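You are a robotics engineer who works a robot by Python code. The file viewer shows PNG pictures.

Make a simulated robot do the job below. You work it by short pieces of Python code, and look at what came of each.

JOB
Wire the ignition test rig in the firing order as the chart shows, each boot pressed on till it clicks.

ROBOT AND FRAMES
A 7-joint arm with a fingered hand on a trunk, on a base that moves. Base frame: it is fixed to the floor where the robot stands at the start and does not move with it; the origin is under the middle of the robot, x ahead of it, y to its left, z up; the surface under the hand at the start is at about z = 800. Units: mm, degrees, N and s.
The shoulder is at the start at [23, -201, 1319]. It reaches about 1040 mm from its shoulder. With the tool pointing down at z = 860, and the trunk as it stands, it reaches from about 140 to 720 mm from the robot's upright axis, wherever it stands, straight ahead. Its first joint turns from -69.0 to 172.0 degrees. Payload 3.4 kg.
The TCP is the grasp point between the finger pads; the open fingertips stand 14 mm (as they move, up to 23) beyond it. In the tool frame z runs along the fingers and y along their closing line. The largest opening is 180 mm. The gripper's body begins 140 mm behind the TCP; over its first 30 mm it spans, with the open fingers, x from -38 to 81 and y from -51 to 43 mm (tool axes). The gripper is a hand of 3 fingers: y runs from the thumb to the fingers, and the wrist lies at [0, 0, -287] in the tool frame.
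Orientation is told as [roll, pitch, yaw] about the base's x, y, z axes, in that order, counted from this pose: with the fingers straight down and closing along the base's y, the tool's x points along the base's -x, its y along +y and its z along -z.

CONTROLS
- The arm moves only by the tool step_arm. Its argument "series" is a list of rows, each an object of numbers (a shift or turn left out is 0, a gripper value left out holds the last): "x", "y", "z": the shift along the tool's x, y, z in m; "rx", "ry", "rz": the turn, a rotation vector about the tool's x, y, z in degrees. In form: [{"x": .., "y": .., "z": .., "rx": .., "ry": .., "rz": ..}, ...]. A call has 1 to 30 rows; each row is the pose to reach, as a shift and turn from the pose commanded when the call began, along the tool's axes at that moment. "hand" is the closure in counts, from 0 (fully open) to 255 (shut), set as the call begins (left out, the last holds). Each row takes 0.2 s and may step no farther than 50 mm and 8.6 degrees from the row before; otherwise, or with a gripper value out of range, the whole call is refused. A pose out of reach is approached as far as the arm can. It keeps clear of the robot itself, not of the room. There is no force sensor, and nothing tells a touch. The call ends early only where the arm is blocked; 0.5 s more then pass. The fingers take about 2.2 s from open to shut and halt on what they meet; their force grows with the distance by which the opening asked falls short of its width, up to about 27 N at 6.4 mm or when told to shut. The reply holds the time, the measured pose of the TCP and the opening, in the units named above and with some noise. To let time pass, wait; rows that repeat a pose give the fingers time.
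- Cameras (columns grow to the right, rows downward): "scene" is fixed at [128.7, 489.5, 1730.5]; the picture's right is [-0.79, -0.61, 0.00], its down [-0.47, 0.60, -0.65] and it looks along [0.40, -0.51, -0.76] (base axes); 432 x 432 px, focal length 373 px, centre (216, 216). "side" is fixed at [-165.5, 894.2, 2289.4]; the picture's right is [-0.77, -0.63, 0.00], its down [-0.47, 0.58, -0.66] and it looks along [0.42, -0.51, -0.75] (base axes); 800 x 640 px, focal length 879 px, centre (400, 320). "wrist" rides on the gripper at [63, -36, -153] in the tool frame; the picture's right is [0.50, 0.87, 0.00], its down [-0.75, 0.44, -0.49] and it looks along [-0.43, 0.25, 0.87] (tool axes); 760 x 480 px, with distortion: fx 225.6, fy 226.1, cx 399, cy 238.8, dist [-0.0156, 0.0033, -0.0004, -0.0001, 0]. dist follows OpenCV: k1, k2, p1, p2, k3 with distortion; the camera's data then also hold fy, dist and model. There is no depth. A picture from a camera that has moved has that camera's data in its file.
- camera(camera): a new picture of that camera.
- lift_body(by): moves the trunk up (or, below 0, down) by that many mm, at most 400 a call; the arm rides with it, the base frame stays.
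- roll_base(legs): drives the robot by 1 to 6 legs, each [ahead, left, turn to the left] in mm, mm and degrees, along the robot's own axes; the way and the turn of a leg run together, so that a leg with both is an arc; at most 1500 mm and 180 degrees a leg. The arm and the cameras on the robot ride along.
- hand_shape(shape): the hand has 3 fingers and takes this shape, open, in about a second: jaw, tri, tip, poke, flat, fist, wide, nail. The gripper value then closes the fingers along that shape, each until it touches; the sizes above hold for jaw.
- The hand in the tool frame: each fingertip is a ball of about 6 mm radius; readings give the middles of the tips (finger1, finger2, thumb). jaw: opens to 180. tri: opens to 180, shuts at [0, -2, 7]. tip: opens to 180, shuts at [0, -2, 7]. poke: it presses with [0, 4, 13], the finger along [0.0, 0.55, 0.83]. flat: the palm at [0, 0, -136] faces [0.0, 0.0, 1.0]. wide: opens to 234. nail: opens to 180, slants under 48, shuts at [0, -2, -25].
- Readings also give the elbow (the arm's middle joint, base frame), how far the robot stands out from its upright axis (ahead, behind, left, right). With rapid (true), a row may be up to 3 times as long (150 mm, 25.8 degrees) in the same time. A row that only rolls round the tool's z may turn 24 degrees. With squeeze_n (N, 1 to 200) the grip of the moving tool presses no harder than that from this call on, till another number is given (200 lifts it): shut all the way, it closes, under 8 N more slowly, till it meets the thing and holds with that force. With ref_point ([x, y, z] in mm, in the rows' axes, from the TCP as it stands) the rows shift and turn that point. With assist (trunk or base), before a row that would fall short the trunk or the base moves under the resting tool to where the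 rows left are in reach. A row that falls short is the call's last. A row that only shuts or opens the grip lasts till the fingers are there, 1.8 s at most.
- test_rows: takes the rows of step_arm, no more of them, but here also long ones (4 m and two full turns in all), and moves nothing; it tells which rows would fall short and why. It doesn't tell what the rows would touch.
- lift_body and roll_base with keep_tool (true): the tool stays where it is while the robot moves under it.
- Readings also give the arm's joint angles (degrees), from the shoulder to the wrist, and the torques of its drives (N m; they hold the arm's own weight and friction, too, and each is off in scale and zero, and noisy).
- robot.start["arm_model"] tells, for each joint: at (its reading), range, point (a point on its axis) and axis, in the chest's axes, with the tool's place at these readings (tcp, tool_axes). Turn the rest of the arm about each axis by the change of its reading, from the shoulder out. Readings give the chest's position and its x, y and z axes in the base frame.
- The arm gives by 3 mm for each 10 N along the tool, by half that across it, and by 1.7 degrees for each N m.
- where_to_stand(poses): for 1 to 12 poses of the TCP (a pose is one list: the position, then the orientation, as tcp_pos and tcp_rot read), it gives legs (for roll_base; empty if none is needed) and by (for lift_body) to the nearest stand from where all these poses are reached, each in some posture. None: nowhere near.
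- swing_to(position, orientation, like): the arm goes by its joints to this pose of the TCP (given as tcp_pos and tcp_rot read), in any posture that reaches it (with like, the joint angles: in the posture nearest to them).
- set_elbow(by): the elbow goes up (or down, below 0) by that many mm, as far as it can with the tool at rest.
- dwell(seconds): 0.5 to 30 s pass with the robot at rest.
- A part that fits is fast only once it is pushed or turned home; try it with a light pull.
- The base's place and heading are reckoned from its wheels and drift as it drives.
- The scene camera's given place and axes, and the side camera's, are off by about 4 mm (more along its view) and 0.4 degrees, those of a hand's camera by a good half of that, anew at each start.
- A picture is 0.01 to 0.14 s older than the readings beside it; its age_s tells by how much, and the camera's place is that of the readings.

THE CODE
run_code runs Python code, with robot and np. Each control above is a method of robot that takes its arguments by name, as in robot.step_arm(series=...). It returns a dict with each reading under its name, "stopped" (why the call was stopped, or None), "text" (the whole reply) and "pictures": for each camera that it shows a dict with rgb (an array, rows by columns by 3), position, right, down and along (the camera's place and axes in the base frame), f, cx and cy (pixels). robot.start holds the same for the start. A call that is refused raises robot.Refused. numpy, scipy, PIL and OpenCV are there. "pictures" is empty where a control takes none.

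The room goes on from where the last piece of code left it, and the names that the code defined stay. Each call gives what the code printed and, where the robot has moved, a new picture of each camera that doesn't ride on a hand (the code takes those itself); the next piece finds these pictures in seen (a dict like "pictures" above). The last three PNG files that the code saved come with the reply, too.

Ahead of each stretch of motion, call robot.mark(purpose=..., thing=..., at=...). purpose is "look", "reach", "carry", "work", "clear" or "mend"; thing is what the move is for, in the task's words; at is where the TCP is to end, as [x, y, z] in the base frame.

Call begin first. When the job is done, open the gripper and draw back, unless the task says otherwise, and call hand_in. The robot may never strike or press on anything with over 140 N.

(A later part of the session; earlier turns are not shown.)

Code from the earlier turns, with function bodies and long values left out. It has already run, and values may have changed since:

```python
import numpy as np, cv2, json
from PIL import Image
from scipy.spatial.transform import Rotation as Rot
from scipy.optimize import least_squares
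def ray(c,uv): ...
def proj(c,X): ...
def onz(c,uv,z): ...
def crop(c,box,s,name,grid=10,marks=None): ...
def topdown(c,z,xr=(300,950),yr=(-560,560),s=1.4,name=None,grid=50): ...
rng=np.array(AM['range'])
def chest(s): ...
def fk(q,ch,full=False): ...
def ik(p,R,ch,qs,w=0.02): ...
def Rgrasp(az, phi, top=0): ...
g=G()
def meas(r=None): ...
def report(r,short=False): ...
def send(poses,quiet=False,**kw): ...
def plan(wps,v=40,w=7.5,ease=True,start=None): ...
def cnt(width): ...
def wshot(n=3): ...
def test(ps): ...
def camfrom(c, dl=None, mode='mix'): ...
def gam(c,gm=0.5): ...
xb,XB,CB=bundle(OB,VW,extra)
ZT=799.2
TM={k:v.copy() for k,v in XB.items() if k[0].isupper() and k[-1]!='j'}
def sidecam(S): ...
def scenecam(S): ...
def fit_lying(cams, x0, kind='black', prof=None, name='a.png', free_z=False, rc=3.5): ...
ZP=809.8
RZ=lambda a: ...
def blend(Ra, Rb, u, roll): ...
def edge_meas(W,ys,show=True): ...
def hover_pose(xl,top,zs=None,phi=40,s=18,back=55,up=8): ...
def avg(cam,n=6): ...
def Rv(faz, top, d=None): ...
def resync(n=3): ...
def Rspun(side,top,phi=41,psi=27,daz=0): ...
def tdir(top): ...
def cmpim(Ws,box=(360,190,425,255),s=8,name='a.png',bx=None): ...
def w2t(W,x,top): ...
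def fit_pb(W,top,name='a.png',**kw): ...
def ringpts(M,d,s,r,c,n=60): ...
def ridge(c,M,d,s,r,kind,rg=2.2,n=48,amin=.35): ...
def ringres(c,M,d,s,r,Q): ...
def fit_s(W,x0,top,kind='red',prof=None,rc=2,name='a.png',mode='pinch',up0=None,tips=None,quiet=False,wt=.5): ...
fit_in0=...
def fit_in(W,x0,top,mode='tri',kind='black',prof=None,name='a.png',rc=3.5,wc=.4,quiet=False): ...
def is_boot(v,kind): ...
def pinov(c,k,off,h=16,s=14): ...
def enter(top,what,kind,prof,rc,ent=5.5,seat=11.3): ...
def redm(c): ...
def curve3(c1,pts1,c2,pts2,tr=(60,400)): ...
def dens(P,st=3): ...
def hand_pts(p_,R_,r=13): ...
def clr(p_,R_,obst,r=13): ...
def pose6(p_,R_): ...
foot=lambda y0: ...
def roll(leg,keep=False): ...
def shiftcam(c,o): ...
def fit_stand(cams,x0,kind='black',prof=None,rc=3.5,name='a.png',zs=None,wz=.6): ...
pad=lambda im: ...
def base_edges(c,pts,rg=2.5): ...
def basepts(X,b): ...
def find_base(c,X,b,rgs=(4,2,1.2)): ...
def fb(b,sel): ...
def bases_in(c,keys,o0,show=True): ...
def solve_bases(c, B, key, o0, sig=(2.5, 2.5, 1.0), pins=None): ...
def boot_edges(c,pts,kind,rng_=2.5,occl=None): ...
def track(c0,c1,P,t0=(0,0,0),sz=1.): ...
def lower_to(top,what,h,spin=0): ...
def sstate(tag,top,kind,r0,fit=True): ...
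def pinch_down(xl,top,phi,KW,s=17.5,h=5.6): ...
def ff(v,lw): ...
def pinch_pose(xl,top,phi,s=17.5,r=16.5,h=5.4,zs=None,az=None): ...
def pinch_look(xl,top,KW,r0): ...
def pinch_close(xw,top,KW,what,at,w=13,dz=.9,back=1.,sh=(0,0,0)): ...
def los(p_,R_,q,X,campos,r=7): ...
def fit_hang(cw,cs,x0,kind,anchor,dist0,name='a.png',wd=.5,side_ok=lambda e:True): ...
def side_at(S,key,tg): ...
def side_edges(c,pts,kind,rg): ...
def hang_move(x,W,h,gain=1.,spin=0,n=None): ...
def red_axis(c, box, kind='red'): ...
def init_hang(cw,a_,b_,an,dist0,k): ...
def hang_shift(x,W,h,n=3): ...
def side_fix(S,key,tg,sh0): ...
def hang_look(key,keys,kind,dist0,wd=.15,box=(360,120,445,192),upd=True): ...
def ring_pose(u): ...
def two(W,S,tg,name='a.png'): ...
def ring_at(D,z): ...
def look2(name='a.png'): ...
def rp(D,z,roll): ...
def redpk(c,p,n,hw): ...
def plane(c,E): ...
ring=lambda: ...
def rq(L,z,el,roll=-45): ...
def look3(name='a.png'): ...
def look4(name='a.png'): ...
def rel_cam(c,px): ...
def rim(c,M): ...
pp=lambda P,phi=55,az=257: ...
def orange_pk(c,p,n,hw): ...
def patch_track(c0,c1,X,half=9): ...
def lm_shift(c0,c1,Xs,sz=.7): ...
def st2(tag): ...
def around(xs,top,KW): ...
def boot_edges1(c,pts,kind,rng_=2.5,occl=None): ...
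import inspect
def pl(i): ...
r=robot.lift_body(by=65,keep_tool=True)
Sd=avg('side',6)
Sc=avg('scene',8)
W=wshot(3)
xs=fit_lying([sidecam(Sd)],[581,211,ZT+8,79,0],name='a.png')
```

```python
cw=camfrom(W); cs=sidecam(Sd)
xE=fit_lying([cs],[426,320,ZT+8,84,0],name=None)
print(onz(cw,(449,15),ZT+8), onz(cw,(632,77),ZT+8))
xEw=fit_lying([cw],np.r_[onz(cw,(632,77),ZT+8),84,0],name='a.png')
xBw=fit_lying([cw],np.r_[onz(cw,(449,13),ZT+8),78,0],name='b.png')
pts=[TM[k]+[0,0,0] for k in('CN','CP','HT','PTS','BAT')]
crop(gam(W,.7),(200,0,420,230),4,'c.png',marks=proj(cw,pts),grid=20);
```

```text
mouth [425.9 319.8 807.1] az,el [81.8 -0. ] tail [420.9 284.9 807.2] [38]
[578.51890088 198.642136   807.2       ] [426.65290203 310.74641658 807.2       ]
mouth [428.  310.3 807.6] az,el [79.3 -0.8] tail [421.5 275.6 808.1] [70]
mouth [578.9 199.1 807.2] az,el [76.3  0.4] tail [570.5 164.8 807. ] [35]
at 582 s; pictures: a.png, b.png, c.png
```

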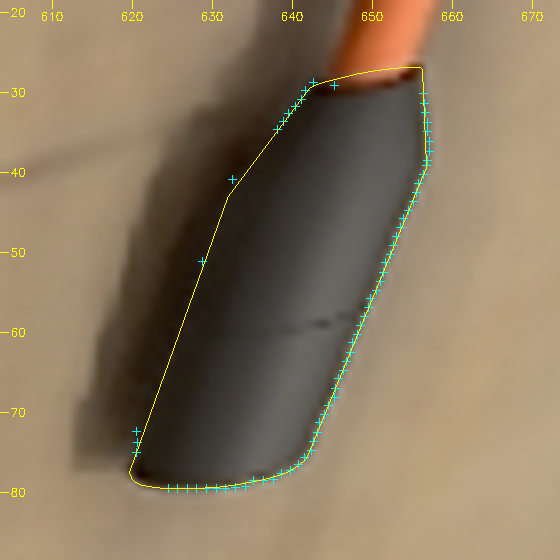

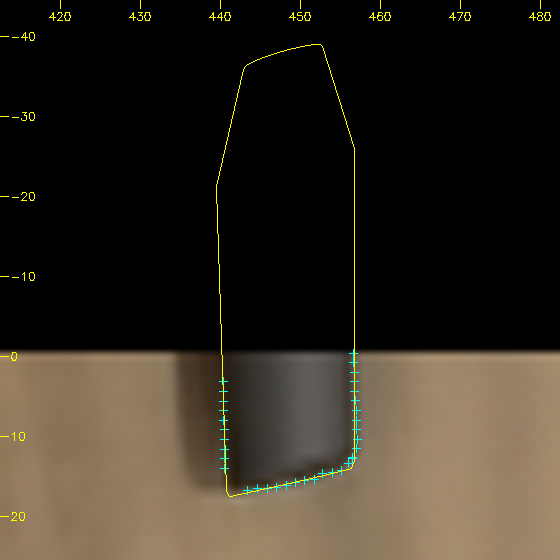

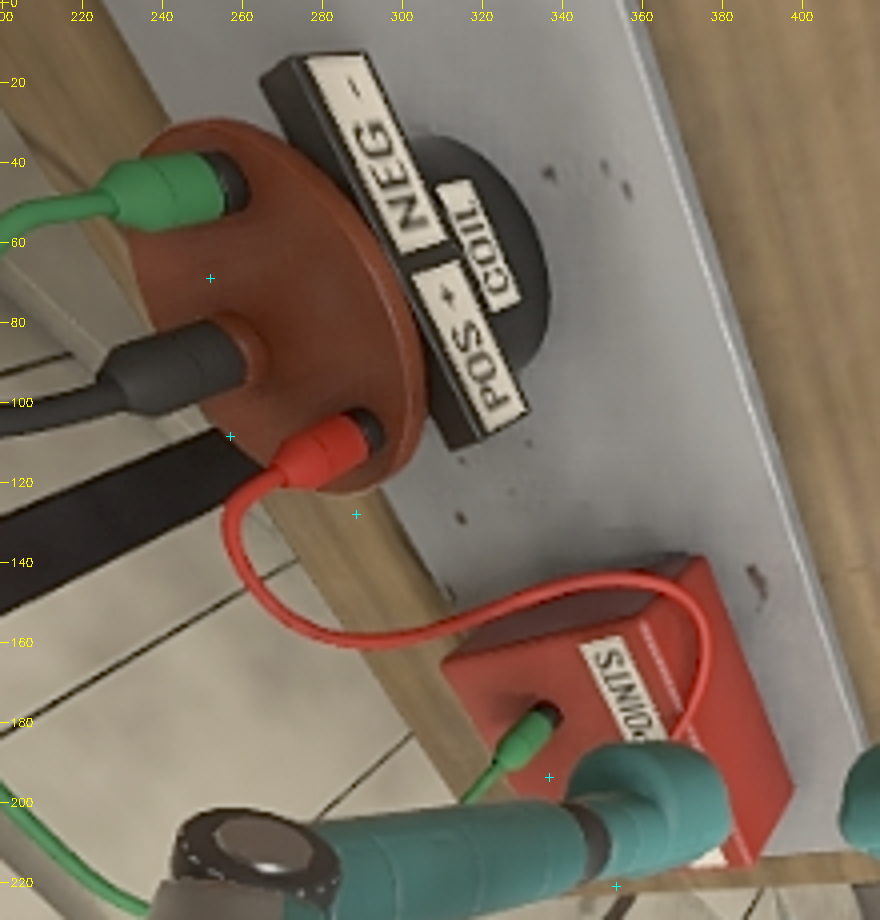

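```python
prs=[(TM['CN']+[0,0,16.7],(226.0,49.6)),(TM['HT']+[0,0,24],(226.3,96)),(TM['CP']+[0,0,16.7],(269.3,118.5)),(TM['PTS']+[0,0,16.7],(324.8,190.4))]
def T2(P,x): P=np.array(P,float); return (P-[700,0,0])@RZ(x[2]).T+[700+x[0],x[1],0]
def f(x): return np.r_[np.concatenate([(proj(cw,T2(P,x))-uv)/1.2 for P,uv in prs]),(T2(xE[:3],x)-xEw[:3])[:2]/1.5,(T2(xs[:3],x)-xBw[:3])[:2]/1.5]
s=least_squares(f,np.zeros(3)); print(s.x,s.fun.round(1))
print({k:(v if k!='rgb' else None) for k,v in CB['side'].items()})
print(g.dl)
```

```text
[ -6.98214606 -15.32422286  -1.40772536] [-0.6  0.2  0.8  1.1 -0.9 -0.9 -0.7  0.1 -0.8  0.6 -0.5 -0.4]
{'position': array([-165.4913734 ,  895.03375732, 2290.29838519]), 'right': array([-0.7745492 , -0.63251312,  0.00083553]), 'down': array([-0.47121486,  0.57614788, -0.66783993]), 'along': array([ 0.42193613, -0.5176686 , -0.74430446]), 'f': 879.2, 'cx': 399.5, 'cy': 319.5, 'age_s': 0.035, 'rgb': None}
[ 2.09678368  1.49173523  2.70441521 -0.013221   -0.08409603  0.37261091]
at 582 s; pictures: none, as the robot has not moved
```

```python
import copy
g.TM_world=copy.deepcopy(TM); g.CB_world=copy.deepcopy(CB)
g.E0=np.array([[662.2-0.0525*400,-400,ZP],[662.2+0.0525*400,400,ZP]])
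def edge_x(y): return g.E0[0,0]+(np.asarray(y)-g.E0[0,1])*(g.E0[1,0]-g.E0[0,0])/(g.E0[1,1]-g.E0[0,1])
def reframe(x):
    for k in TM: TM[k]=T2(TM[k],x)
    for c in CB.values():
        c['position']=T2(c['position'],x)
        for k in('right','down','along'): c[k]=RZ(x[2])@np.array(c[k])
    g.E0=T2(g.E0,x)
    for k in g.ob: g.ob[k]=(T2(g.ob[k][0],x),g.ob[k][1])
reframe([-6,-14.8,-1.2])
print(edge_x(0),np.degrees(np.arctan2(*(g.E0[1]-g.E0[0])[[1,0]])))
print(edge_meas(W,np.arange(100,450,5)))
xl=xBw.copy(); xl[3]=76.5; g.xl=xl
ph,Rh,pg=hover_pose(xl,0,phi=42,s=19.5); print(ph,pg)
q,e=ik(ph,Rh,chest(g.last),np.array([50,15,-72,62,-95,40,-50.])); print(q.round(),e)
for tw in(-200,160,0):
    print(tw,np.degrees(Rot.from_matrix(blend(g.R,Rh,(1,0),tw).T@Rh).as_rotvec()[2]))
def qpath(ps,q=None,pr=True):
    q=np.array(g.last['joint angles']) if q is None else q; ch=chest(g.last); out=[]
    for p_,R_ in ps:
        q,e=ik(p_,R_,ch,q); out.append(np.r_[q,e])
    out=np.array(out)
    if pr: print(out[::max(1,len(out)//6)].round().astype(int),out[-1].round().astype(int))
    return out
us=np.linspace(0,1,7)[1:]
for tw in(-160,):
    ps=plan([(g.p+(ph-g.p)*np.array([u,u,u**1.5]),blend(g.R,Rh,u,tw)) for u in us]); print(len(ps)); qpath(ps); test(ps)
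```

```text
657.2382963069167 85.79473064031006
edge 45 [-5.2 -5.  -4.5]
-5.0
[564.58444685 139.58217847 863.50218335] [574.12605113 179.32582058 818.7       ]
[ 47.  29. -72.  85. -97.  40. -41.] 0.005138330139181999
-200 -118.40691857797115
160 -118.40691857797115
0 -118.40691857797115
19
[[  96  -12 -104   66 -101   64  130    0]
 [  95   -3 -105   77 -102   56  111    0]
 [  94    5 -107   84 -104   47   89    0]
 [  91   12 -110   88 -104   37   65    0]
 [  88   18 -114   90  -99   25   35    0]
 [  77   26 -111   88  -86   19  -10    0]
 [  66   30 -102   85  -77   22  -43    0]] [  66   30 -102   85  -77   22  -43    0]
every row is in reach
fingertips at the last pose, as now bent (base frame): [[581.0, 132.0, 851.0], [550.0, 138.0, 851.0], [570.0, 154.0, 872.0]]
at 582 s; pictures: scene, side
```

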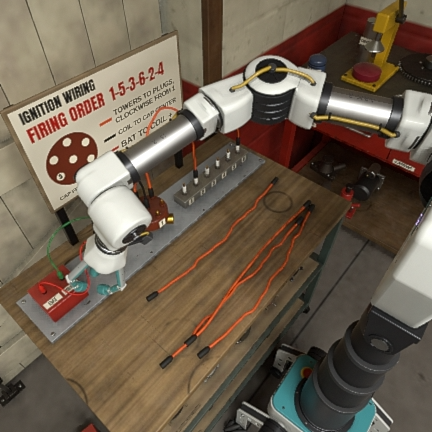

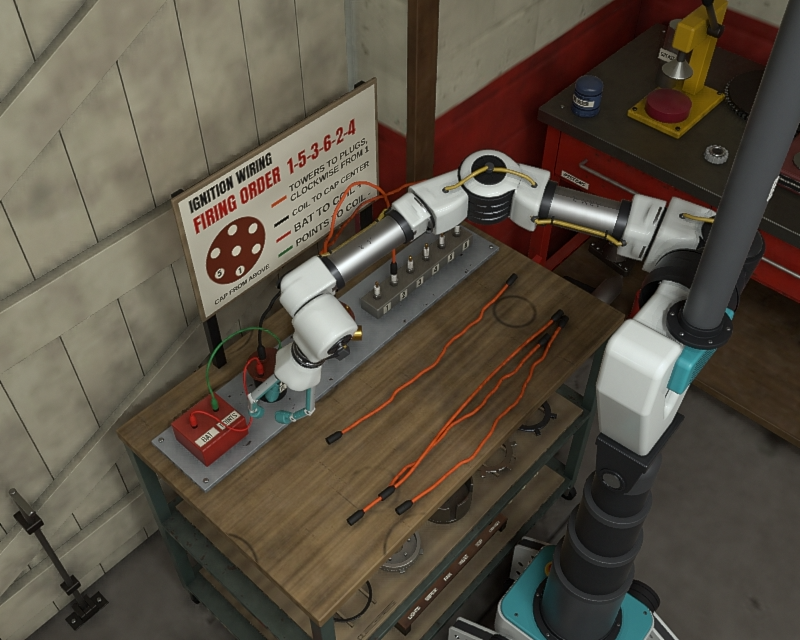

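```python
robot.mark(purpose="reach",thing="orange plug lead: boot for tower 4",at=list(pg.round()))
send(ps,hand=cnt(24))
W=wshot(3); g.W1=W; cw=camfrom(W); xl=fit_lying([cw],g.xl,name='a.png'); g.xl=xl
Image.fromarray(gam(W,.8)['rgb']).save('b.png')
Sd=avg('side',6); Sc=avg('scene',8); g.Sd,g.Sc=Sd,Sc
crop(sidecam(Sd),(230,150,490,400),4,'c.png',grid=20);
```

```text
t 586.7 pos [564.8 136.9 862.5] err [ 0.2 -2.7 -1. ] rot [-0.1 -0.3 -0. ] w 24.0 stop None
  q [68.6, 29.6, -104.8, 86.1, -77.1, 20.1, -40.5] tau [24.55, 0.05, 9.04, 3.64, 1.07, -0.46, 0.11] elbow [378.3, -372.7, 1192.6] tips [[15.8, 9.8, 8.2], [-15.8, 9.9, 7.7], [0.2, -18.9, 8.5]] chest [49.2, -3.5, 1327.5]
mouth [577.9 200.5 807. ] az,el [79.1  0.3] tail [571.2 165.8 806.8] [43]
at 587 s; pictures: scene, side, a.png, b.png, c.png
```

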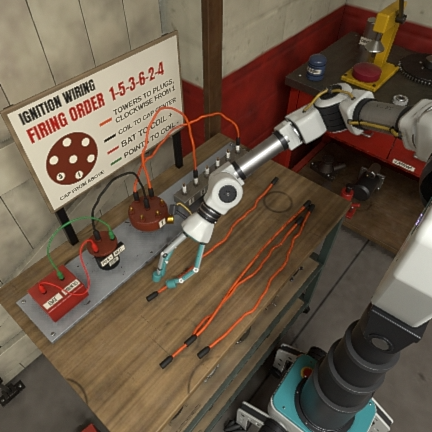

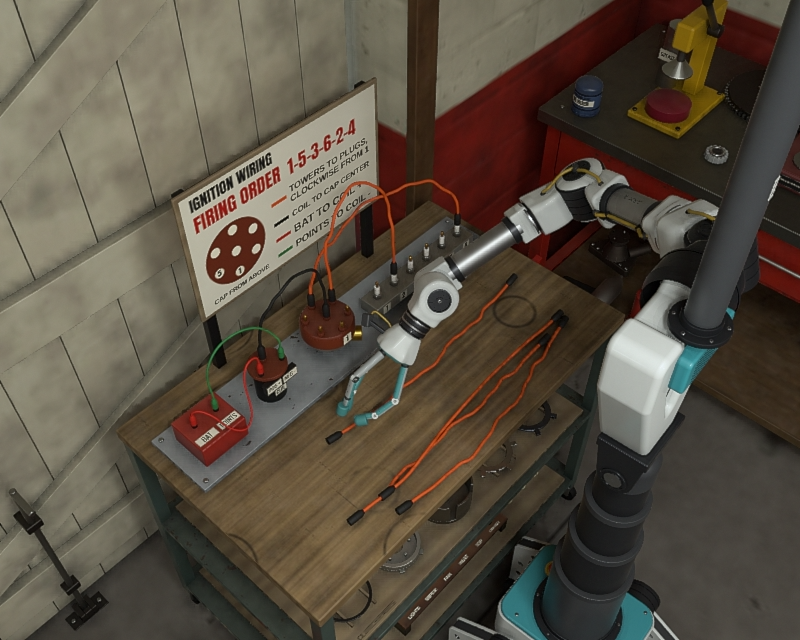

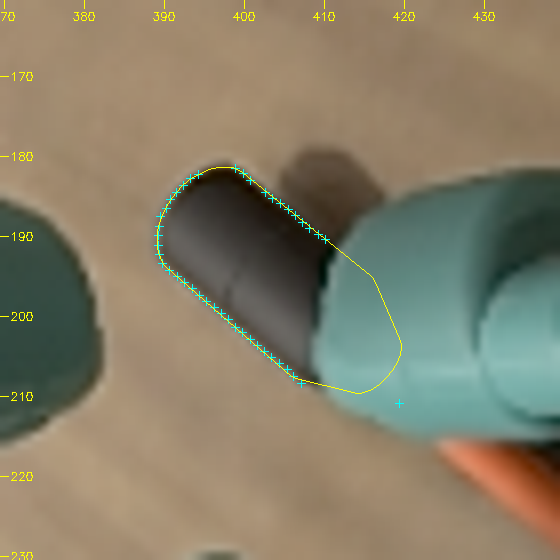

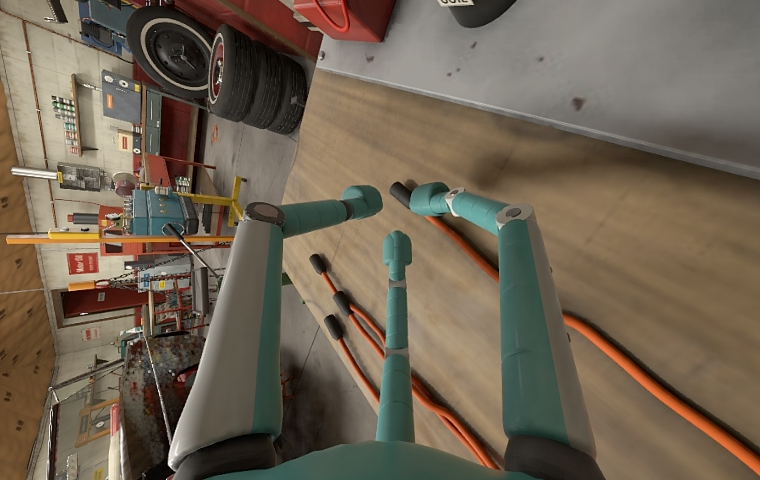

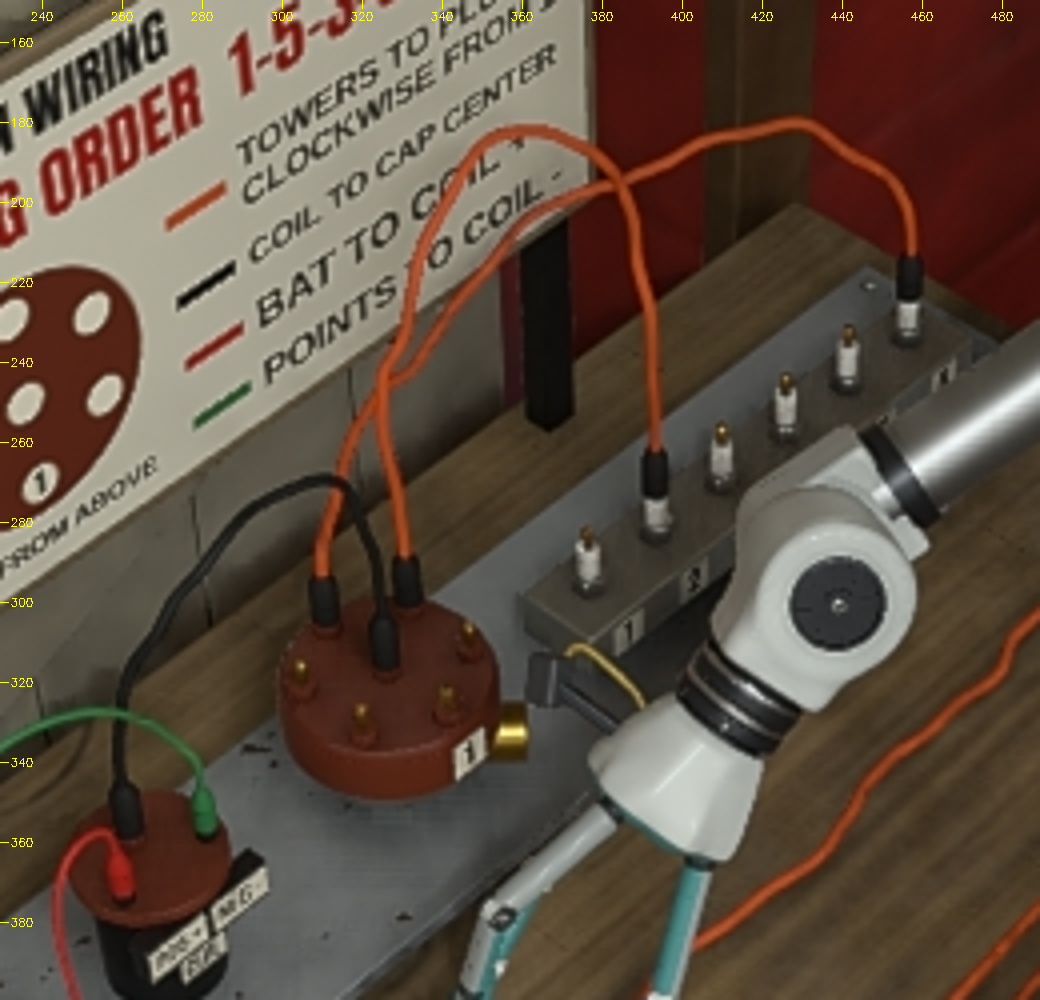

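```python
crop(scenecam(Sc),(80,90,260,250),6,'a.png',grid=10);
crop(sidecam(Sd),(190,160,480,400),4,'b.png',grid=0,marks=proj(sidecam(Sd),[TM[k] for k in TM]));
```

```text
at 587 s; pictures: a.png, b.png
```

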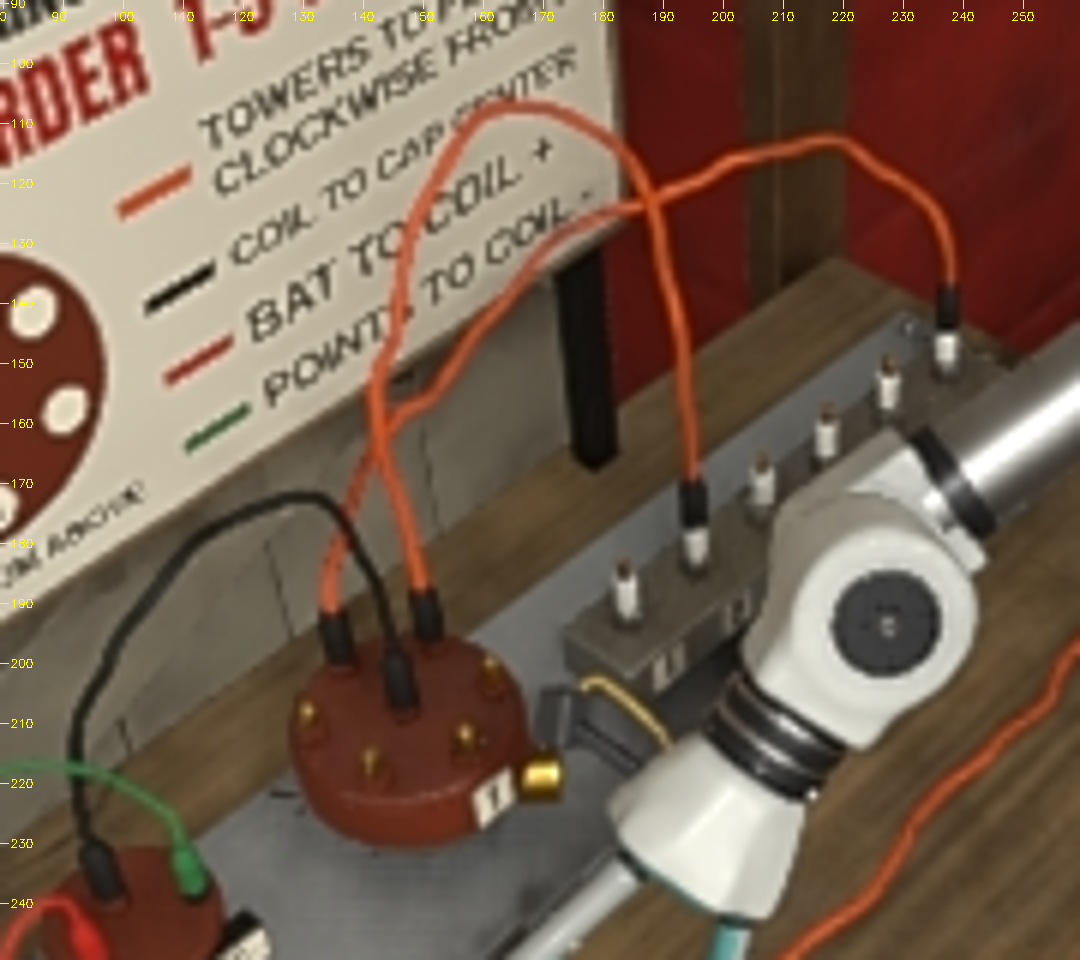

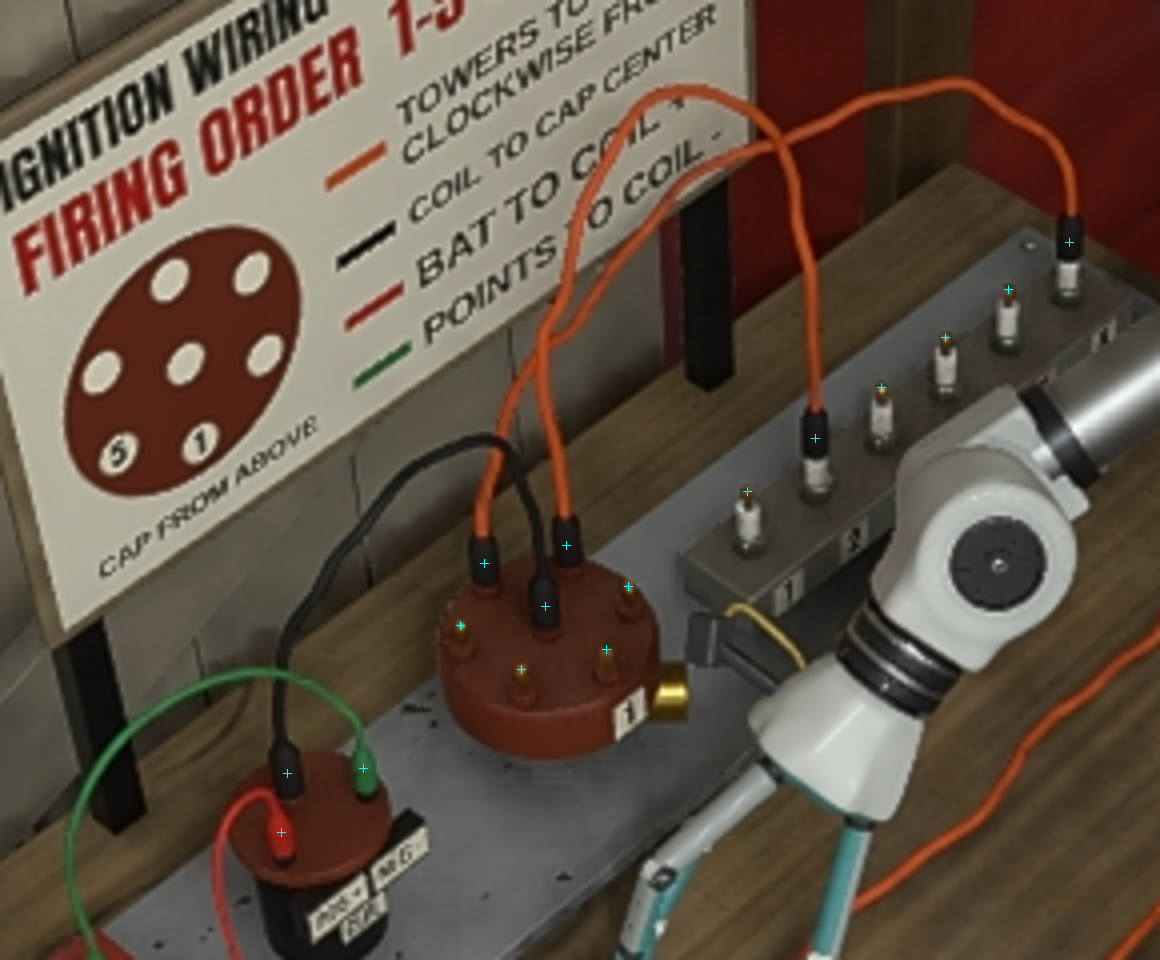

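```python
from scipy.interpolate import splprep,splev
def px(pts,o,s): return np.array(pts,float)/s+np.array(o)-.5
def poly_d(Q,poly):
    a,b=poly[:-1],poly[1:]; ab=b-a; t=np.clip(((Q[:,None]-a)*ab).sum(2)/(ab*ab).sum(1),0,1); D=Q[:,None]-(a+t[...,None]*ab); dd=np.linalg.norm(D,axis=2); k=dd.argmin(1); i=np.arange(len(Q))
    return dd[i,k]*np.sign(ab[k,0]*D[i,k,1]-ab[k,1]*D[i,k,0])
def rod(a,b,views,L=None,n=22,wb=.25,P0=None,ta=(0,0,1.),tb=(0,0,1.)):
    a,b=np.array(a,float),np.array(b,float)
    if P0 is None:
        c1,pts=views[0][:2]; nrm=np.cross(b-a,[0,0,1.]); nrm/=np.linalg.norm(nrm); Pn=[]
        for uv in pts[1:-1]:
            o,d_=ray(c1,uv); Pn.append(o+d_*((a-o)@nrm)/(d_@nrm))
        P0=np.vstack([a,Pn,b])
    s=np.r_[0,np.cumsum(np.linalg.norm(np.diff(P0,axis=0),axis=1))]; P0=np.c_[[np.interp(np.linspace(0,s[-1],n+1),s,P0[:,i]) for i in range(3)]].T
    def f(x):
        P=np.vstack([a,x.reshape(-1,3),b]); sl=np.linalg.norm(np.diff(P,axis=0),axis=1); m=sl.mean(); Pe=np.vstack([a-np.array(ta)*m,P,b-np.array(tb)*m])
        out=[(sl-m)*1.,np.diff(Pe,2,axis=0).ravel()*wb,[(sl.sum()-L)*.15 if L else 0]]
        for v in views: out.append(poly_d(np.array(v[1]),proj(v[0],P))/(v[2] if len(v)>2 else .4))
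        return np.concatenate(out)
    s=least_squares(f,P0[1:-1].ravel(),max_nfev=40); P=np.vstack([a,s.x.reshape(-1,3),b]); print('len',np.linalg.norm(np.diff(P,axis=0),axis=1).sum().round(),'cost',round(s.cost,1)); return P
cs,cc=sidecam(Sd),scenecam(Sc); tl=lambda k:TM[k]+[0,0,24]
sA=px([(405,558),(400,520),(390,470),(382,420),(383,385),(392,360),(405,330),(411,290),(420,255),(440,205),(465,165),(490,138),(525,130),(570,140),(605,165),(626,195),(636,240),(645,280),(652,320),(653,380),(655,450)],(230,150),4)
cA=px([(422,590),(410,540),(393,490),(378,440),(378,390),(392,345),(400,290),(410,235),(435,180),(465,130),(495,108),(540,107),(590,125),(630,160),(655,215),(668,280),(685,350),(688,420),(693,480)],(80,90),6)
sC=px([(323,575),(328,520),(345,460),(360,420),(397,379),(415,365),(445,320),(480,280),(520,225),(560,200),(600,189),(660,168),(700,145),(750,132),(800,123),(830,140),(865,163),(895,185),(910,225),(912,255)],(230,150),4)
cC=px([(331,610),(333,560),(348,510),(365,465),(400,415),(430,398),(465,345),(505,295),(550,245),(600,217),(630,208),(690,183),(730,160),(780,149),(830,141),(865,162),(905,185),(935,212),(950,250),(950,285)],(80,90),6)
sK=px([(382,617),(378,570),(365,525),(345,488),(325,480),(290,487),(245,515),(210,560),(175,600),(140,655),(124,695),(120,740),(124,785)],(230,150),4)
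cK=px([(392,645),(380,595),(358,545),(335,510),(300,496),(260,505),(200,540),(165,585),(125,635),(100,685),(80,725),(77,780),(88,840)],(80,90),6)
ARC={}
ARC['A']=rod(tl('T2'),tl('P2'),[(cs,sA),(cc,cA)],565); ARC['C']=rod(tl('T6'),tl('P6'),[(cs,sC),(cc,cC)],565); ARC['K']=rod(tl('CC'),tl('HT'),[(cs,sK),(cc,cK)],None,n=14)
for k in ARC: print(k,ARC[k].round().astype(int).tolist())
```

```text
len 567.0 cost 30.2
len 562.0 cost 47.2
len 360.0 cost 25.4
A [[762, -35, 943], [762, -34, 968], [763, -32, 994], [764, -30, 1020], [765, -29, 1046], [764, -33, 1071], [759, -43, 1094], [761, -54, 1118], [763, -68, 1139], [765, -88, 1155], [767, -111, 1165], [766, -136, 1165], [758, -158, 1154], [749, -176, 1138], [741, -189, 1117], [737, -197, 1093], [735, -200, 1067], [733, -203, 1041], [730, -206, 1016], [728, -207, 990], [728, -206, 964], [728, -205, 938], [727, -205, 912]]
C [[788, 2, 943], [795, -11, 963], [802, -32, 977], [811, -54, 987], [816, -79, 993], [815, -105, 994], [819, -130, 999], [822, -155, 1004], [823, -180, 1010], [825, -204, 1018], [820, -228, 1024], [808, -251, 1026], [793, -272, 1028], [782, -293, 1035], [771, -316, 1040], [757, -337, 1039], [745, -359, 1035], [734, -375, 1019], [723, -390, 1001], [716, -406, 983], [711, -418, 962], [710, -426, 937], [710, -429, 912]]
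K [[742, 5, 943], [743, 5, 969], [744, 6, 995], [746, 11, 1020], [746, 19, 1045], [747, 35, 1065], [747, 58, 1076], [748, 83, 1080], [747, 108, 1073], [751, 130, 1060], [756, 147, 1042], [762, 161, 1021], [765, 169, 997], [766, 173, 972], [767, 174, 946]]
at 587 s; pictures: none, as the robot has not moved
```

```python
def elastica(ka,kb,L=565,n=22):
    a,b=tl(ka),tl(kb); u=np.linspace(0,1,30)[:,None]; P0=a+(b-a)*(1-np.cos(np.pi*u))/2+np.array([0,0,1.])*np.sin(np.pi*u)*150
    return rod(a,b,[],L,n,P0=P0)
PRED={k:elastica('T'+k,'P'+k) for k in '4315'}
for k in PRED: print(k,PRED[k][::2].round().astype(int).tolist())
def hand2(p_,R_,r=14):
    H=hand_pts(p_,R_,r); cam=[np.r_[p_+R_@np.array(v),rr,3] for v,rr in(([66,-38,-160],17),([50,-29,-172],10))]
    return np.vstack([H,cam])
def obst(done,arcs,skip=None):
    O={}
    for k in TM:
        if k==skip: continue
        if k in done: O[k]=(dens([TM[k]+[0,0,-11],TM[k]+[0,0,20]]),8)
        else: O[k]=(dens([TM[k]+[0,0,-14],TM[k]+[0,0,.1]]),3.5)
    for k,P in arcs.items(): O['a'+k]=(dens(P,4),3.5)
    return O
def clr2(p_,R_,O,r=14):
    H=hand2(p_,R_,r); res=[]
    for n,(P,rad) in O.items():
        D=np.linalg.norm(H[:,None,:3]-P[None],axis=2)-H[:,3:4]-rad; i=np.unravel_index(np.argmin(D),D.shape); res.append((round(float(D[i]),1),n,'12tp'[int(H[i[0],4])],int(P[i[1],2])))
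    return sorted(res)
def synth(tilt,psi,top,s=19):
    h=RZ(psi)@tdir(top); d=h*np.sin(np.radians(tilt))+np.array([0,0,np.cos(np.radians(tilt))]); return np.array([0,0,7.])+d*s,d
def scan(key,top,M,d,O,azs,pr=True):
    out=[]
    for az in azs:
        R_=Rv(az,top,d); c=min((clr2(TM[key]+[0,0,z]-R_@M,R_,O)[0] for z in(-11.3,8)),key=lambda t:t[0]); out.append((az,)+c)
    if pr: print(' '.join(f'{o[0]}:{o[1]:.0f}{o[2]}/{o[3]}{o[4]-900}' for o in out))
    return out
done=list(g.done); arcs=dict(ARC)
for k in '4315':
    O=obst(done,arcs,'T'+k); print('== T'+k)
    for tilt,psi in((25,0),(35,0),(35,40),(35,-40)):
        M,d=synth(tilt,psi,0); z=Rv(160,0,d)[:,2]; print(tilt,psi,'wrist-thumb',round(np.degrees(np.arctan2(-z[1],-z[0]))-160),end=' | '); scan('T'+k,0,M,d,O,range(90,231,15))
    done+=['T'+k,'P'+k]; arcs[k]=PRED[k]
```

```text
len 563.0 cost 10.6
len 563.0 cost 9.8
len 561.0 cost 17.1
len 565.0 cost 9.5
4 [[717, -33, 943], [717, -37, 994], [717, -50, 1043], [717, -76, 1087], [717, -115, 1120], [718, -163, 1135], [718, -214, 1128], [718, -257, 1102], [718, -289, 1062], [718, -307, 1014], [718, -315, 963], [719, -317, 912]]
3 [[768, 43, 943], [767, 37, 994], [765, 21, 1042], [761, -7, 1084], [755, -48, 1114], [747, -96, 1128], [740, -146, 1121], [733, -190, 1097], [728, -224, 1059], [725, -246, 1013], [723, -257, 963], [723, -261, 912]]
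1 [[697, 9, 943], [696, 12, 994], [696, 14, 1045], [698, 4, 1095], [704, -23, 1137], [713, -68, 1158], [724, -116, 1149], [731, -150, 1113], [734, -165, 1064], [734, -164, 1013], [732, -156, 963], [731, -149, 912]]
5 [[722, 47, 943], [722, 30, 991], [721, -2, 1030], [721, -45, 1058], [720, -94, 1074], [719, -145, 1079], [718, -196, 1075], [717, -245, 1060], [716, -291, 1037], [715, -330, 1003], [715, -359, 961], [714, -373, 912]]
== T4
25 0 wrist-thumb 0 | 90:-13aK/p163 105:-14aK/p178 120:-6aK/1122 135:-11aK/1110 150:-7aK/182 165:-0aK/162 180:6CC/137 195:11CC/137 210:13T2/237 225:8T2/237
35 0 wrist-thumb 0 | 90:-17aK/p177 105:-11aK/1144 120:-12aK/1129 135:-8aK/182 150:-2aK/166 165:5CC/137 180:9CC/137 195:13CC/137 210:16T2/237 225:11T2/237
35 40 wrist-thumb -46 | 90:-10aK/p163 105:-24aK/p176 120:-44aK/p177 135:-18aK/p177 150:-4CC/137 165:-10CC/137 180:-4CC/137 195:4CC/137 210:12CC/134 225:10T1/116
35 -40 wrist-thumb -314 | 90:3T1/t16 105:-0T1/t16 120:4T1/t16 135:12T1/t16 150:13aK/170 165:14CC/137 180:15CC/137 195:16T2/231 210:9T2/234 225:-18aA/p222
== T3
25 0 wrist-thumb 0 | 90:-17aK/p170 105:-26aK/p172 120:-22aK/p173 135:-15aK/p175 150:-12aK/1177 165:-5aK/2118 180:-2aK/2129 195:3T6/237 210:2CC/t28 225:-8CC/t31
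35 0 wrist-thumb 0 | 90:-19aK/p157 105:-24aK/p160 120:-15aK/p164 135:-8aK/1170 150:-6aK/294 165:-9aK/290 180:-4T5/t16 195:4T6/237 210:2CC/t22 225:-11a4/p144
35 40 wrist-thumb -46 | 90:12T6/134 105:16aK/2177 120:-5aK/p154 135:-18aK/p157 150:-25aK/p160 165:-14aK/p168 180:0aK/p172 195:-3aK/2157 210:-7aK/2157 225:-12aK/2154
35 -40 wrist-thumb -314 | 90:-6aK/1178 105:-0CC/237 120:-8CC/237 135:-8CC/237 150:1CC/237 165:-3aA/298 180:-10a4/p140 195:-31a4/p166 210:-26aA/p199 225:-44aA/p264
== T1
25 0 wrist-thumb 0 | 90:-10aK/1125 105:-3aK/p162 120:6CC/137 135:11CC/137 150:13T4/237 165:8T4/237 180:4a4/262 195:-3a4/274 210:-10a4/2106 225:-4a4/2118
35 0 wrist-thumb 0 | 90:-9aK/p157 105:5CC/137 120:9CC/137 135:14CC/137 150:16T4/237 165:11T4/237 180:7T4/237 195:2a4/262 210:-4a4/278 225:-11a4/2102
35 40 wrist-thumb -46 | 90:-24aK/p179 105:-45aK/p175 120:-25aK/p173 135:2aK/p172 150:12CC/131 165:10T5/116 180:12T5/116 195:14T4/237 210:14T4/237 225:16CC/237
35 -40 wrist-thumb -314 | 90:14CC/137 105:14CC/137 120:15CC/137 135:15T4/231 150:8T4/237 165:-0T4/237 180:-8T4/237 195:-8T4/237 210:-2a4/p182 225:-28a4/p217
== T5
25 0 wrist-thumb 0 | 90:-14aK/p174 105:-7aK/1176 120:0a1/282 135:-7a1/298 150:-8a1/294 165:-8a1/2126 180:-9a1/2158 195:-8a1/2174 210:-11a1/p174 225:-16a1/p207
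35 0 wrist-thumb 0 | 90:-15aK/p154 105:-1aK/1170 120:6a1/278 135:-2a1/282 150:-9a1/298 165:-6a1/290 180:0a1/2114 195:1aK/262 210:-5aK/274 225:-10aK/290
35 40 wrist-thumb -46 | 90:-10aK/2177 105:-18aK/p160 120:-25aK/p160 135:-15aK/p151 150:3aK/1154 165:12a1/2122 180:11a1/2118 195:10a1/2122 210:9a1/2130 225:0T1/t25
35 -40 wrist-thumb -314 | 90:8T1/237 105:-0T1/237 120:-8T1/237 135:-8T1/237 150:1T1/237 165:-0CC/237 180:-8CC/237 195:-9a4/2125 210:-24a4/p169 225:-40a1/p250
at 587 s; pictures: none, as the robot has not moved
```

```python
ch0=chest(g.last); print(ch0[0],ch0[1].round(3),rng.tolist())
# green arch model
sG=px([(363,745),(352,718),(325,692),(285,674),(240,676),(190,690),(140,725),(100,770),(75,820),(70,870),(80,910),(92,945)],(190,160),4)
ARC['G']=rod(TM['CN']+[0,0,16.7],TM['PTS']+[0,0,16.7],[(cs,sG)],None,n=12); print(ARC['G'].round().astype(int).tolist())
def chat(x,y,z=1327,h=-1.5): return (np.array([x+8,y-2,z]),RZ(h-g.last['robot x, y, heading'][2])@ch0[1])
def ikn(p_,R_,ch,q7=None):
    best=None
    for s7 in((-120,0,120) if q7 is None else (q7,)):
        def f(q):
            a,b=fk(q,ch); return np.r_[a-p_,Rot.from_matrix(b@R_.T).as_rotvec()*300,(q[2]+90)*.05,(q[6]-s7)*.001]
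        lo,hi=rng[:,0]+2.,rng[:,1]-2.; lo[6],hi[6]=-260,260; lo[3]=5; lo[5]=3
        r=least_squares(f,np.array([70,25,-90,60,-100,70,s7],float),bounds=(lo,hi)); e=np.linalg.norm(r.fun[:6])
        if best is None or e<best[1]-.1: best=(r.x,e)
    q=best[0].copy(); q[6]=(q[6]+180)%360-180; return q.round().astype(int).tolist(),round(best[1],1)
def tpose(key,faz,top,tilt,psi,z=-22):
    M,d=synth(tilt,psi,top); R_=Rv(faz,top,d); return TM[key]+[0,0,z]-R_@M,R_
tests={'Lpinch0':(np.array([574,179,818.]),Rgrasp(78,42,0)),'Lseat0':(np.array([668,205,818.]),Rspun(1,0)),'DL0':(np.array([412,210,818.]),Rgrasp(85,40,0)),
'T3s':tpose('T3',125,0,35,40),'T3y':tpose('T3',85,0,25,0),'T4y':tpose('T4',178,0,30,0),'T4s':tpose('T4',208,0,35,40),'T5s':tpose('T5',170,0,35,40),'T1s':tpose('T1',160,0,35,40),
'Rpinch':(np.array([545,-420,818.]),Rgrasp(-90,42,1)),'Rseat':(np.array([645,-290,818.]),Rspun(-1,1)),'DR':(np.array([395,-385,818.]),Rgrasp(-90,42,1)),
'P3':tpose('P3',190,1,35,-40),'P3y':tpose('P3',200,1,28,0),'P5y':tpose('P5',200,1,28,0)}
for st in((45,0),(58,250),(62,330)):
    print('stand',st)
    for k,(p_,R_) in tests.items(): print('  ',k,*ikn(p_,R_,chat(*st),0))
```

```text
[  49.2   -3.5 1327.5] [[ 1.     0.026  0.01 ]
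 [-0.026  1.    -0.004]
 [-0.01   0.003  1.   ]] [[-66.0, 170.0], [-23.0, 147.0], [-147.0, 147.0], [2.0, 144.0], [-164.0, 164.0], [-115.0, 115.0], [-172.0, 172.0]]
len 283.0 cost 20.9
[[739, 148, 939], [742, 149, 962], [750, 157, 983], [760, 170, 999], [770, 189, 1008], [780, 211, 1012], [786, 233, 1009], [791, 255, 1000], [793, 274, 987], [791, 290, 970], [786, 300, 949], [778, 304, 927], [773, 307, 904]]
stand (45, 0)
   Lpinch0 [55, 23, -90, 75, -83, 28, -48] 0.0
   Lseat0 [58, 7, -90, 42, -53, 43, -113] 0.0
   DL0 [48, 27, -90, 96, -110, 28, -26] 0.0
   T3s [77, -21, -51, 12, -162, 96, -94] 82.0
   T3y [79, -21, -44, 7, -162, 90, -61] 50.8
   T4y [78, 25, -90, 85, -129, 70, -112] 0.0
   T4s [77, 20, -90, 85, -138, 81, -133] 0.0
   T5s [78, -11, -90, 41, -133, 93, -112] 0.0
   T1s [78, -7, -90, 46, -131, 99, -102] 0.0
   Rpinch [62, 42, -90, 82, -143, 103, 15] 0.0
   Rseat [66, 15, -90, 49, -142, 103, 38] 0.0
   DR [57, 49, -95, 108, -143, 113, 33] 0.0
   P3 [68, 53, -90, 64, -61, 47, 37] 0.0
   P3y [73, 53, -90, 80, -102, 47, 69] 0.0
   P5y [71, 61, -90, 73, -89, 43, 49] 0.0
stand (58, 250)
   Lpinch0 [51, 51, -90, 84, -53, 33, -86] 0.0
   Lseat0 [57, 34, -90, 56, -44, 51, -127] 0.0
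   DL0 [41, 61, -90, 105, -64, 25, -84] 0.0
   T3s [78, -7, -53, 7, -162, 94, -108] 9.7
   T3y [81, 6, -90, 26, -116, 91, -65] 0.0
   T4y [76, 55, -90, 92, -120, 56, -134] 0.0
   T4s [76, 52, -90, 96, -134, 66, -148] 0.0
   T5s [78, 26, -90, 77, -133, 92, -112] 0.0
   T1s [78, 29, -90, 78, -132, 97, -105] 0.0
   Rpinch [62, 60, -90, 70, -144, 79, -2] 0.0
   Rseat [66, 38, -90, 54, -143, 88, 26] 0.0
   DR [53, 76, -90, 100, -149, 86, 13] 0.0
   P3 [66, 46, -90, 14, -40, 75, -4] 0.0
   P3y [69, 64, -90, 57, -68, 45, 20] 0.0
   P5y [67, 59, -90, 32, -52, 54, -4] 0.0
stand (62, 330)
   Lpinch0 [50, 58, -90, 82, -43, 38, -98] 0.0
   Lseat0 [57, 40, -90, 53, -40, 57, -134] 0.0
   DL0 [39, 69, -90, 104, -48, 29, -103] 0.0
   T3s [80, 1, -90, 9, -125, 91, -110] 0.0
   T3y [81, 16, -90, 33, -116, 90, -68] 0.0
   T4y [76, 62, -90, 88, -113, 51, -146] 0.0
   T4s [76, 60, -90, 94, -130, 58, -156] 0.0
   T5s [78, 36, -90, 81, -134, 89, -116] 0.0
   T1s [77, 38, -90, 82, -132, 92, -110] 0.0
   Rpinch [62, 62, -90, 60, -142, 69, -10] 0.0
   Rseat [66, 42, -90, 47, -142, 80, 20] 0.0
   DR [53, 80, -90, 91, -147, 75, 6] 0.0
   P3 [71, 48, -145, 12, 14, 73, -13] 30.2
   P3y [67, 61, -90, 41, -56, 50, 3] 0.0
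   P5y [72, 51, -145, 11, 9, 59, -23] 16.8
at 587 s; pictures: none, as the robot has not moved
```

```python
O=obst(g.done,ARC,'T3')
for tilt,psi,azs in((15,0,(75,85,95)),(25,0,(75,85,95)),(33,0,(75,85,95)),(35,40,(110,120,130,140)),(28,30,(100,110,120,130))):
    for az in azs:
        p_,R_=tpose('T3',az,0,tilt,psi,-11.3); z=R_[:,2]
        print(tilt,psi,az,'lean',round(np.degrees(np.arctan2(-z[1],-z[0]))),'wr',(p_-287*z).round(),ikn(p_-[0,0,11],R_,chat(60,265,1300),0)[1],[c for c in clr2(p_,R_,O)[:4]],'| up40',clr2(p_+[0,0,50],R_,O)[0])
```

```text
15 0 75 lean 75 wr [ 788.  117. 1210.] 0.0 [(-13.3, 'aK', 'p', 1078), (7.4, 'T6', '1', 937), (10.6, 'aC', '1', 942), (16.4, 'CC', '2', 937)] | up40 (5.5, 'aK', '2', 1076)
15 0 85 lean 85 wr [ 775.  119. 1210.] 0.0 [(-15.1, 'aK', 'p', 1077), (11.5, 'T6', '1', 937), (12.4, 'CC', '2', 937), (15.2, 'aC', '1', 942)] | up40 (8.3, 'aK', '2', 1074)
15 0 95 lean 95 wr [ 762.  119. 1210.] 0.0 [(-18.9, 'aK', 'p', 1078), (8.3, 'CC', '2', 937), (15.6, 'T6', '1', 937), (19.8, 'aC', '1', 942)] | up40 (0.4, 'aK', 't', 1068)
25 0 75 lean 75 wr [ 800.  163. 1193.] 0.0 [(-7.6, 'aK', 'p', 1068), (10.8, 'T6', '1', 937), (14.5, 'aC', '1', 942), (18.8, 'CC', '2', 937)] | up40 (-0.9, 'aK', '2', 1079)
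25 0 85 lean 85 wr [ 779.  167. 1193.] 0.0 [(-14.4, 'aK', 'p', 1075), (14.4, 'T6', '1', 937), (15.2, 'CC', '2', 937), (18.6, 'aC', '1', 942)] | up40 (4.3, 'aK', '2', 1078)
25 0 95 lean 95 wr [ 757.  167. 1193.] 0.0 [(-21.3, 'aK', 'p', 1072), (11.6, 'CC', '2', 937), (16.7, 'aG', 't', 969), (18.0, 'T6', '1', 937)] | up40 (-3.8, 'aK', 't', 1057)
33 0 75 lean 75 wr [ 810.  198. 1173.] 7.0 [(-6.4, 'aK', 'p', 1054), (13.1, 'T6', '1', 937), (17.1, 'aC', '1', 942), (20.9, 'CC', '2', 937)] | up40 (-5.5, 'aK', '2', 1076)
33 0 85 lean 85 wr [ 782.  203. 1173.] 0.0 [(-15.9, 'aK', 'p', 1048), (16.5, 'T6', '1', 937), (17.3, 'CC', '2', 937), (18.9, 'aG', 't', 991)] | up40 (1.2, 'aK', '2', 1077)
33 0 95 lean 95 wr [ 754.  203. 1173.] 0.0 [(-23.5, 'aK', 'p', 1060), (8.3, 'aG', 't', 983), (13.8, 'CC', '2', 937), (15.2, 'CN', 't', 941)] | up40 (-7.4, 'aK', 't', 1046)
35 40 110 lean 64 wr [ 841.  195. 1167.] 29.8 [(10.4, 'aK', 'p', 1054), (15.7, 'CC', '2', 937), (20.1, 'aG', 't', 966), (21.0, 'T6', '1', 931)] | up40 (-8.3, 'aK', '2', 1072)
35 40 120 lean 74 wr [ 814.  206. 1167.] 11.7 [(-5.0, 'aK', 'p', 1054), (10.0, 'aG', 't', 962), (14.5, 'CC', '2', 937), (15.9, 'CN', 't', 941)] | up40 (-10.1, 'aK', '2', 1071)
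35 40 130 lean 84 wr [ 785.  211. 1167.] 0.0 [(-14.6, 'aK', 'p', 1048), (9.2, 'aG', 't', 962), (13.9, 'CC', '2', 937), (14.4, 'CN', 't', 941)] | up40 (-10.4, 'aK', '2', 1069)
35 40 140 lean 94 wr [ 755.  211. 1167.] 0.0 [(-22.6, 'aK', 'p', 1057), (-6.6, 'aG', 'p', 1010), (14.0, 'CC', '2', 937), (19.9, 'T5', 't', 916)] | up40 (-10.4, 'aK', '2', 1067)
28 30 100 lean 67 wr [ 822.  170. 1186.] 11.4 [(3.9, 'aK', 'p', 1062), (14.0, 'CC', '2', 937), (17.8, 'T6', '1', 934), (23.0, 'aC', '1', 942)] | up40 (-9.5, 'aK', '2', 1074)
28 30 110 lean 77 wr [ 800.  178. 1186.] 0.0 [(-9.3, 'aK', 'p', 1064), (12.0, 'CC', '2', 937), (15.2, 'aG', 't', 969), (22.0, 'T6', '1', 934)] | up40 (-7.1, 'aK', '2', 1074)
28 30 120 lean 87 wr [ 776.  181. 1186.] 0.0 [(-14.6, 'aK', 'p', 1066), (10.7, 'CC', '2', 937), (13.2, 'aG', 't', 962), (21.0, 'CN', 't', 941)] | up40 (-11.1, 'aK', 't', 1060)
28 30 130 lean 97 wr [ 752.  180. 1186.] 0.0 [(-23.2, 'aK', 'p', 1066), (10.0, 'CC', '2', 937), (19.1, 'aG', 'p', 1009), (22.2, 'T6', '2', 937)] | up40 (-7.6, 'aK', '2', 1057)
at 587 s; pictures: none, as the robot has not moved
```

```python
robot.mark(purpose="reach",thing="orange plug lead: boot for tower 3",at=list(pg.round()))
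g.c_before=camfrom(g.W1); g.xl_before=g.xl.copy()
roll([12,272,0],keep=True); resync()
W=wshot(4); g.W2_=W; cw=camfrom(W); Image.fromarray(gam(W,.8)['rgb']).save('b.png')
print(g.last['how far the robot stands out'] if 'how far the robot stands out' in g.last else list(g.last))
```

```text
None [ 58.3 277.5  -1.4]
t 592.6 pos [561.6 140.6 862.7] err [-3.   1.  -0.8] rot [-0.2 -0.4 -0. ] w 24.0 stop None
  q [50.6, 60.9, -85.4, 91.0, -54.0, 36.4, -84.0] tau [16.56, 12.05, 9.1, 3.6, 1.12, -0.16, 0.05] elbow [236.5, -248.3, 1195.1] tips [[15.8, 9.8, 8.2], [-15.8, 9.9, 7.7], [0.2, -18.9, 8.5]] chest [66.7, 271.3, 1329.6]
resync [1.  1.9 2.5]
['stopped', 'text', 't', 'tcp_pos', 'tcp_rot', 'gripper_width', 'shape', 'fingertips', 'joint angles', 'joint torques', 'elbow', 'trunk travel left (down, up)', 'robot x, y, heading', 'stands out', 'chest position', 'chest axes', 'pictures']
at 593 s; pictures: scene, side, b.png
```

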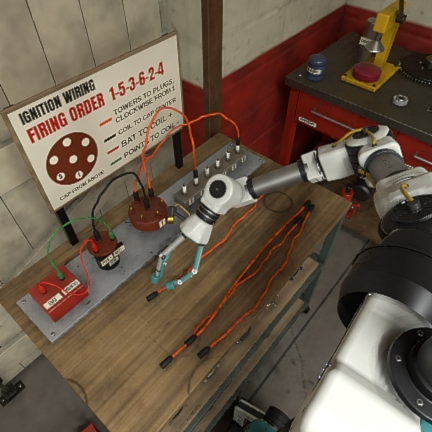

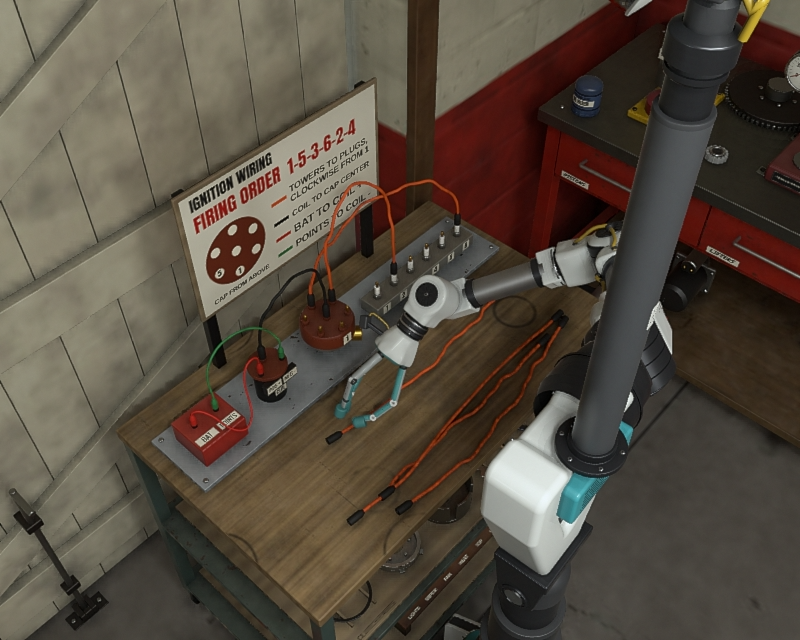

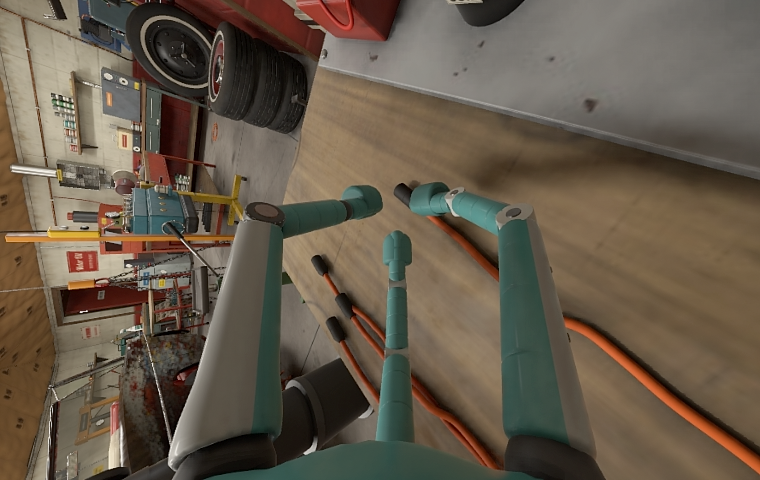

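```python
g.p[2]=863.6; W=wshot(4); cw=camfrom(W); c0=g.c_before
L0=[(578,103,ZP),(474,45,ZP),(450,73,ZP),(369,59,ZP),(322,56,ZP),(317,262,ZT+8),(341,303,ZT+8),(333,327,ZT+8),(640,358,ZT+4),(383,41,ZP)]
L1=[(590,104),(481,44),(456,73),(373,58),(324,53),(319,264),(344,305),(335,329),None,(388,41)]
ob=[]
for l0,l1 in zip(L0,L1):
    if l1 is None: continue
    X=onz(c0,l0[:2],l0[2]); c1=dict(cw); dq=np.array(l1)-proj(cw,X); c1['cx']+=dq[0]; c1['cy']+=dq[1]; o=patch_track(c0,c1,X,8)
    if o is not None and o[1]<.5: ob.append((X,o[0])); print(X.round(),(onz(cw,o[0],X[2])-X).round(1),round(o[1],2))
s=least_squares(lambda x:np.concatenate([(proj(cw,T2(X,x))-u)/.4 for X,u in ob]),np.zeros(3),loss='soft_l1'); print(s.x,s.fun.round(1))
g.sx=s.x
xl=fit_lying([cw],np.r_[T2(g.xl[:3],s.x),g.xl[3]+s.x[2],0],name='a.png'); print(g.last['stands out'])
```

```text
[676.  77. 810.] [-2.7 -3.8  0. ] 0.07
[710. 169. 810.] [-2.2 -3.8  0. ] 0.08
[689. 183. 810.] [-2.2 -3.7  0. ] 0.09
[699. 304. 810.] [-1.8 -3.8  0. ] 0.07
[703. 419. 810.] [-1.3 -3.8  0. ] 0.1
[427. 299. 807.] [-1.7 -2.8  0. ] 0.06
[409. 222. 807.] [-2.4 -2.7  0. ] 0.06
[367. 222. 807.] [-2.9 -3.6  0. ] 0.08
[717. 288. 810.] [-1.7 -4.   0. ] 0.09
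[-2.9315106  -3.86354853 -0.20835193] [ 0.3 -0.4  0.2  0.5  0.2  0.1  0.   0.2 -0.   0.2  0.   0.2  0.2 -0.4 -0.6 -2.2 -0.3  0.6]
mouth [575.7 197.1 807.1] az,el [78.7  0.1] tail [568.8 162.5 807.1] [38]
[567.0, 277.0, 269.0, 600.0]
at 593 s; pictures: a.png
```

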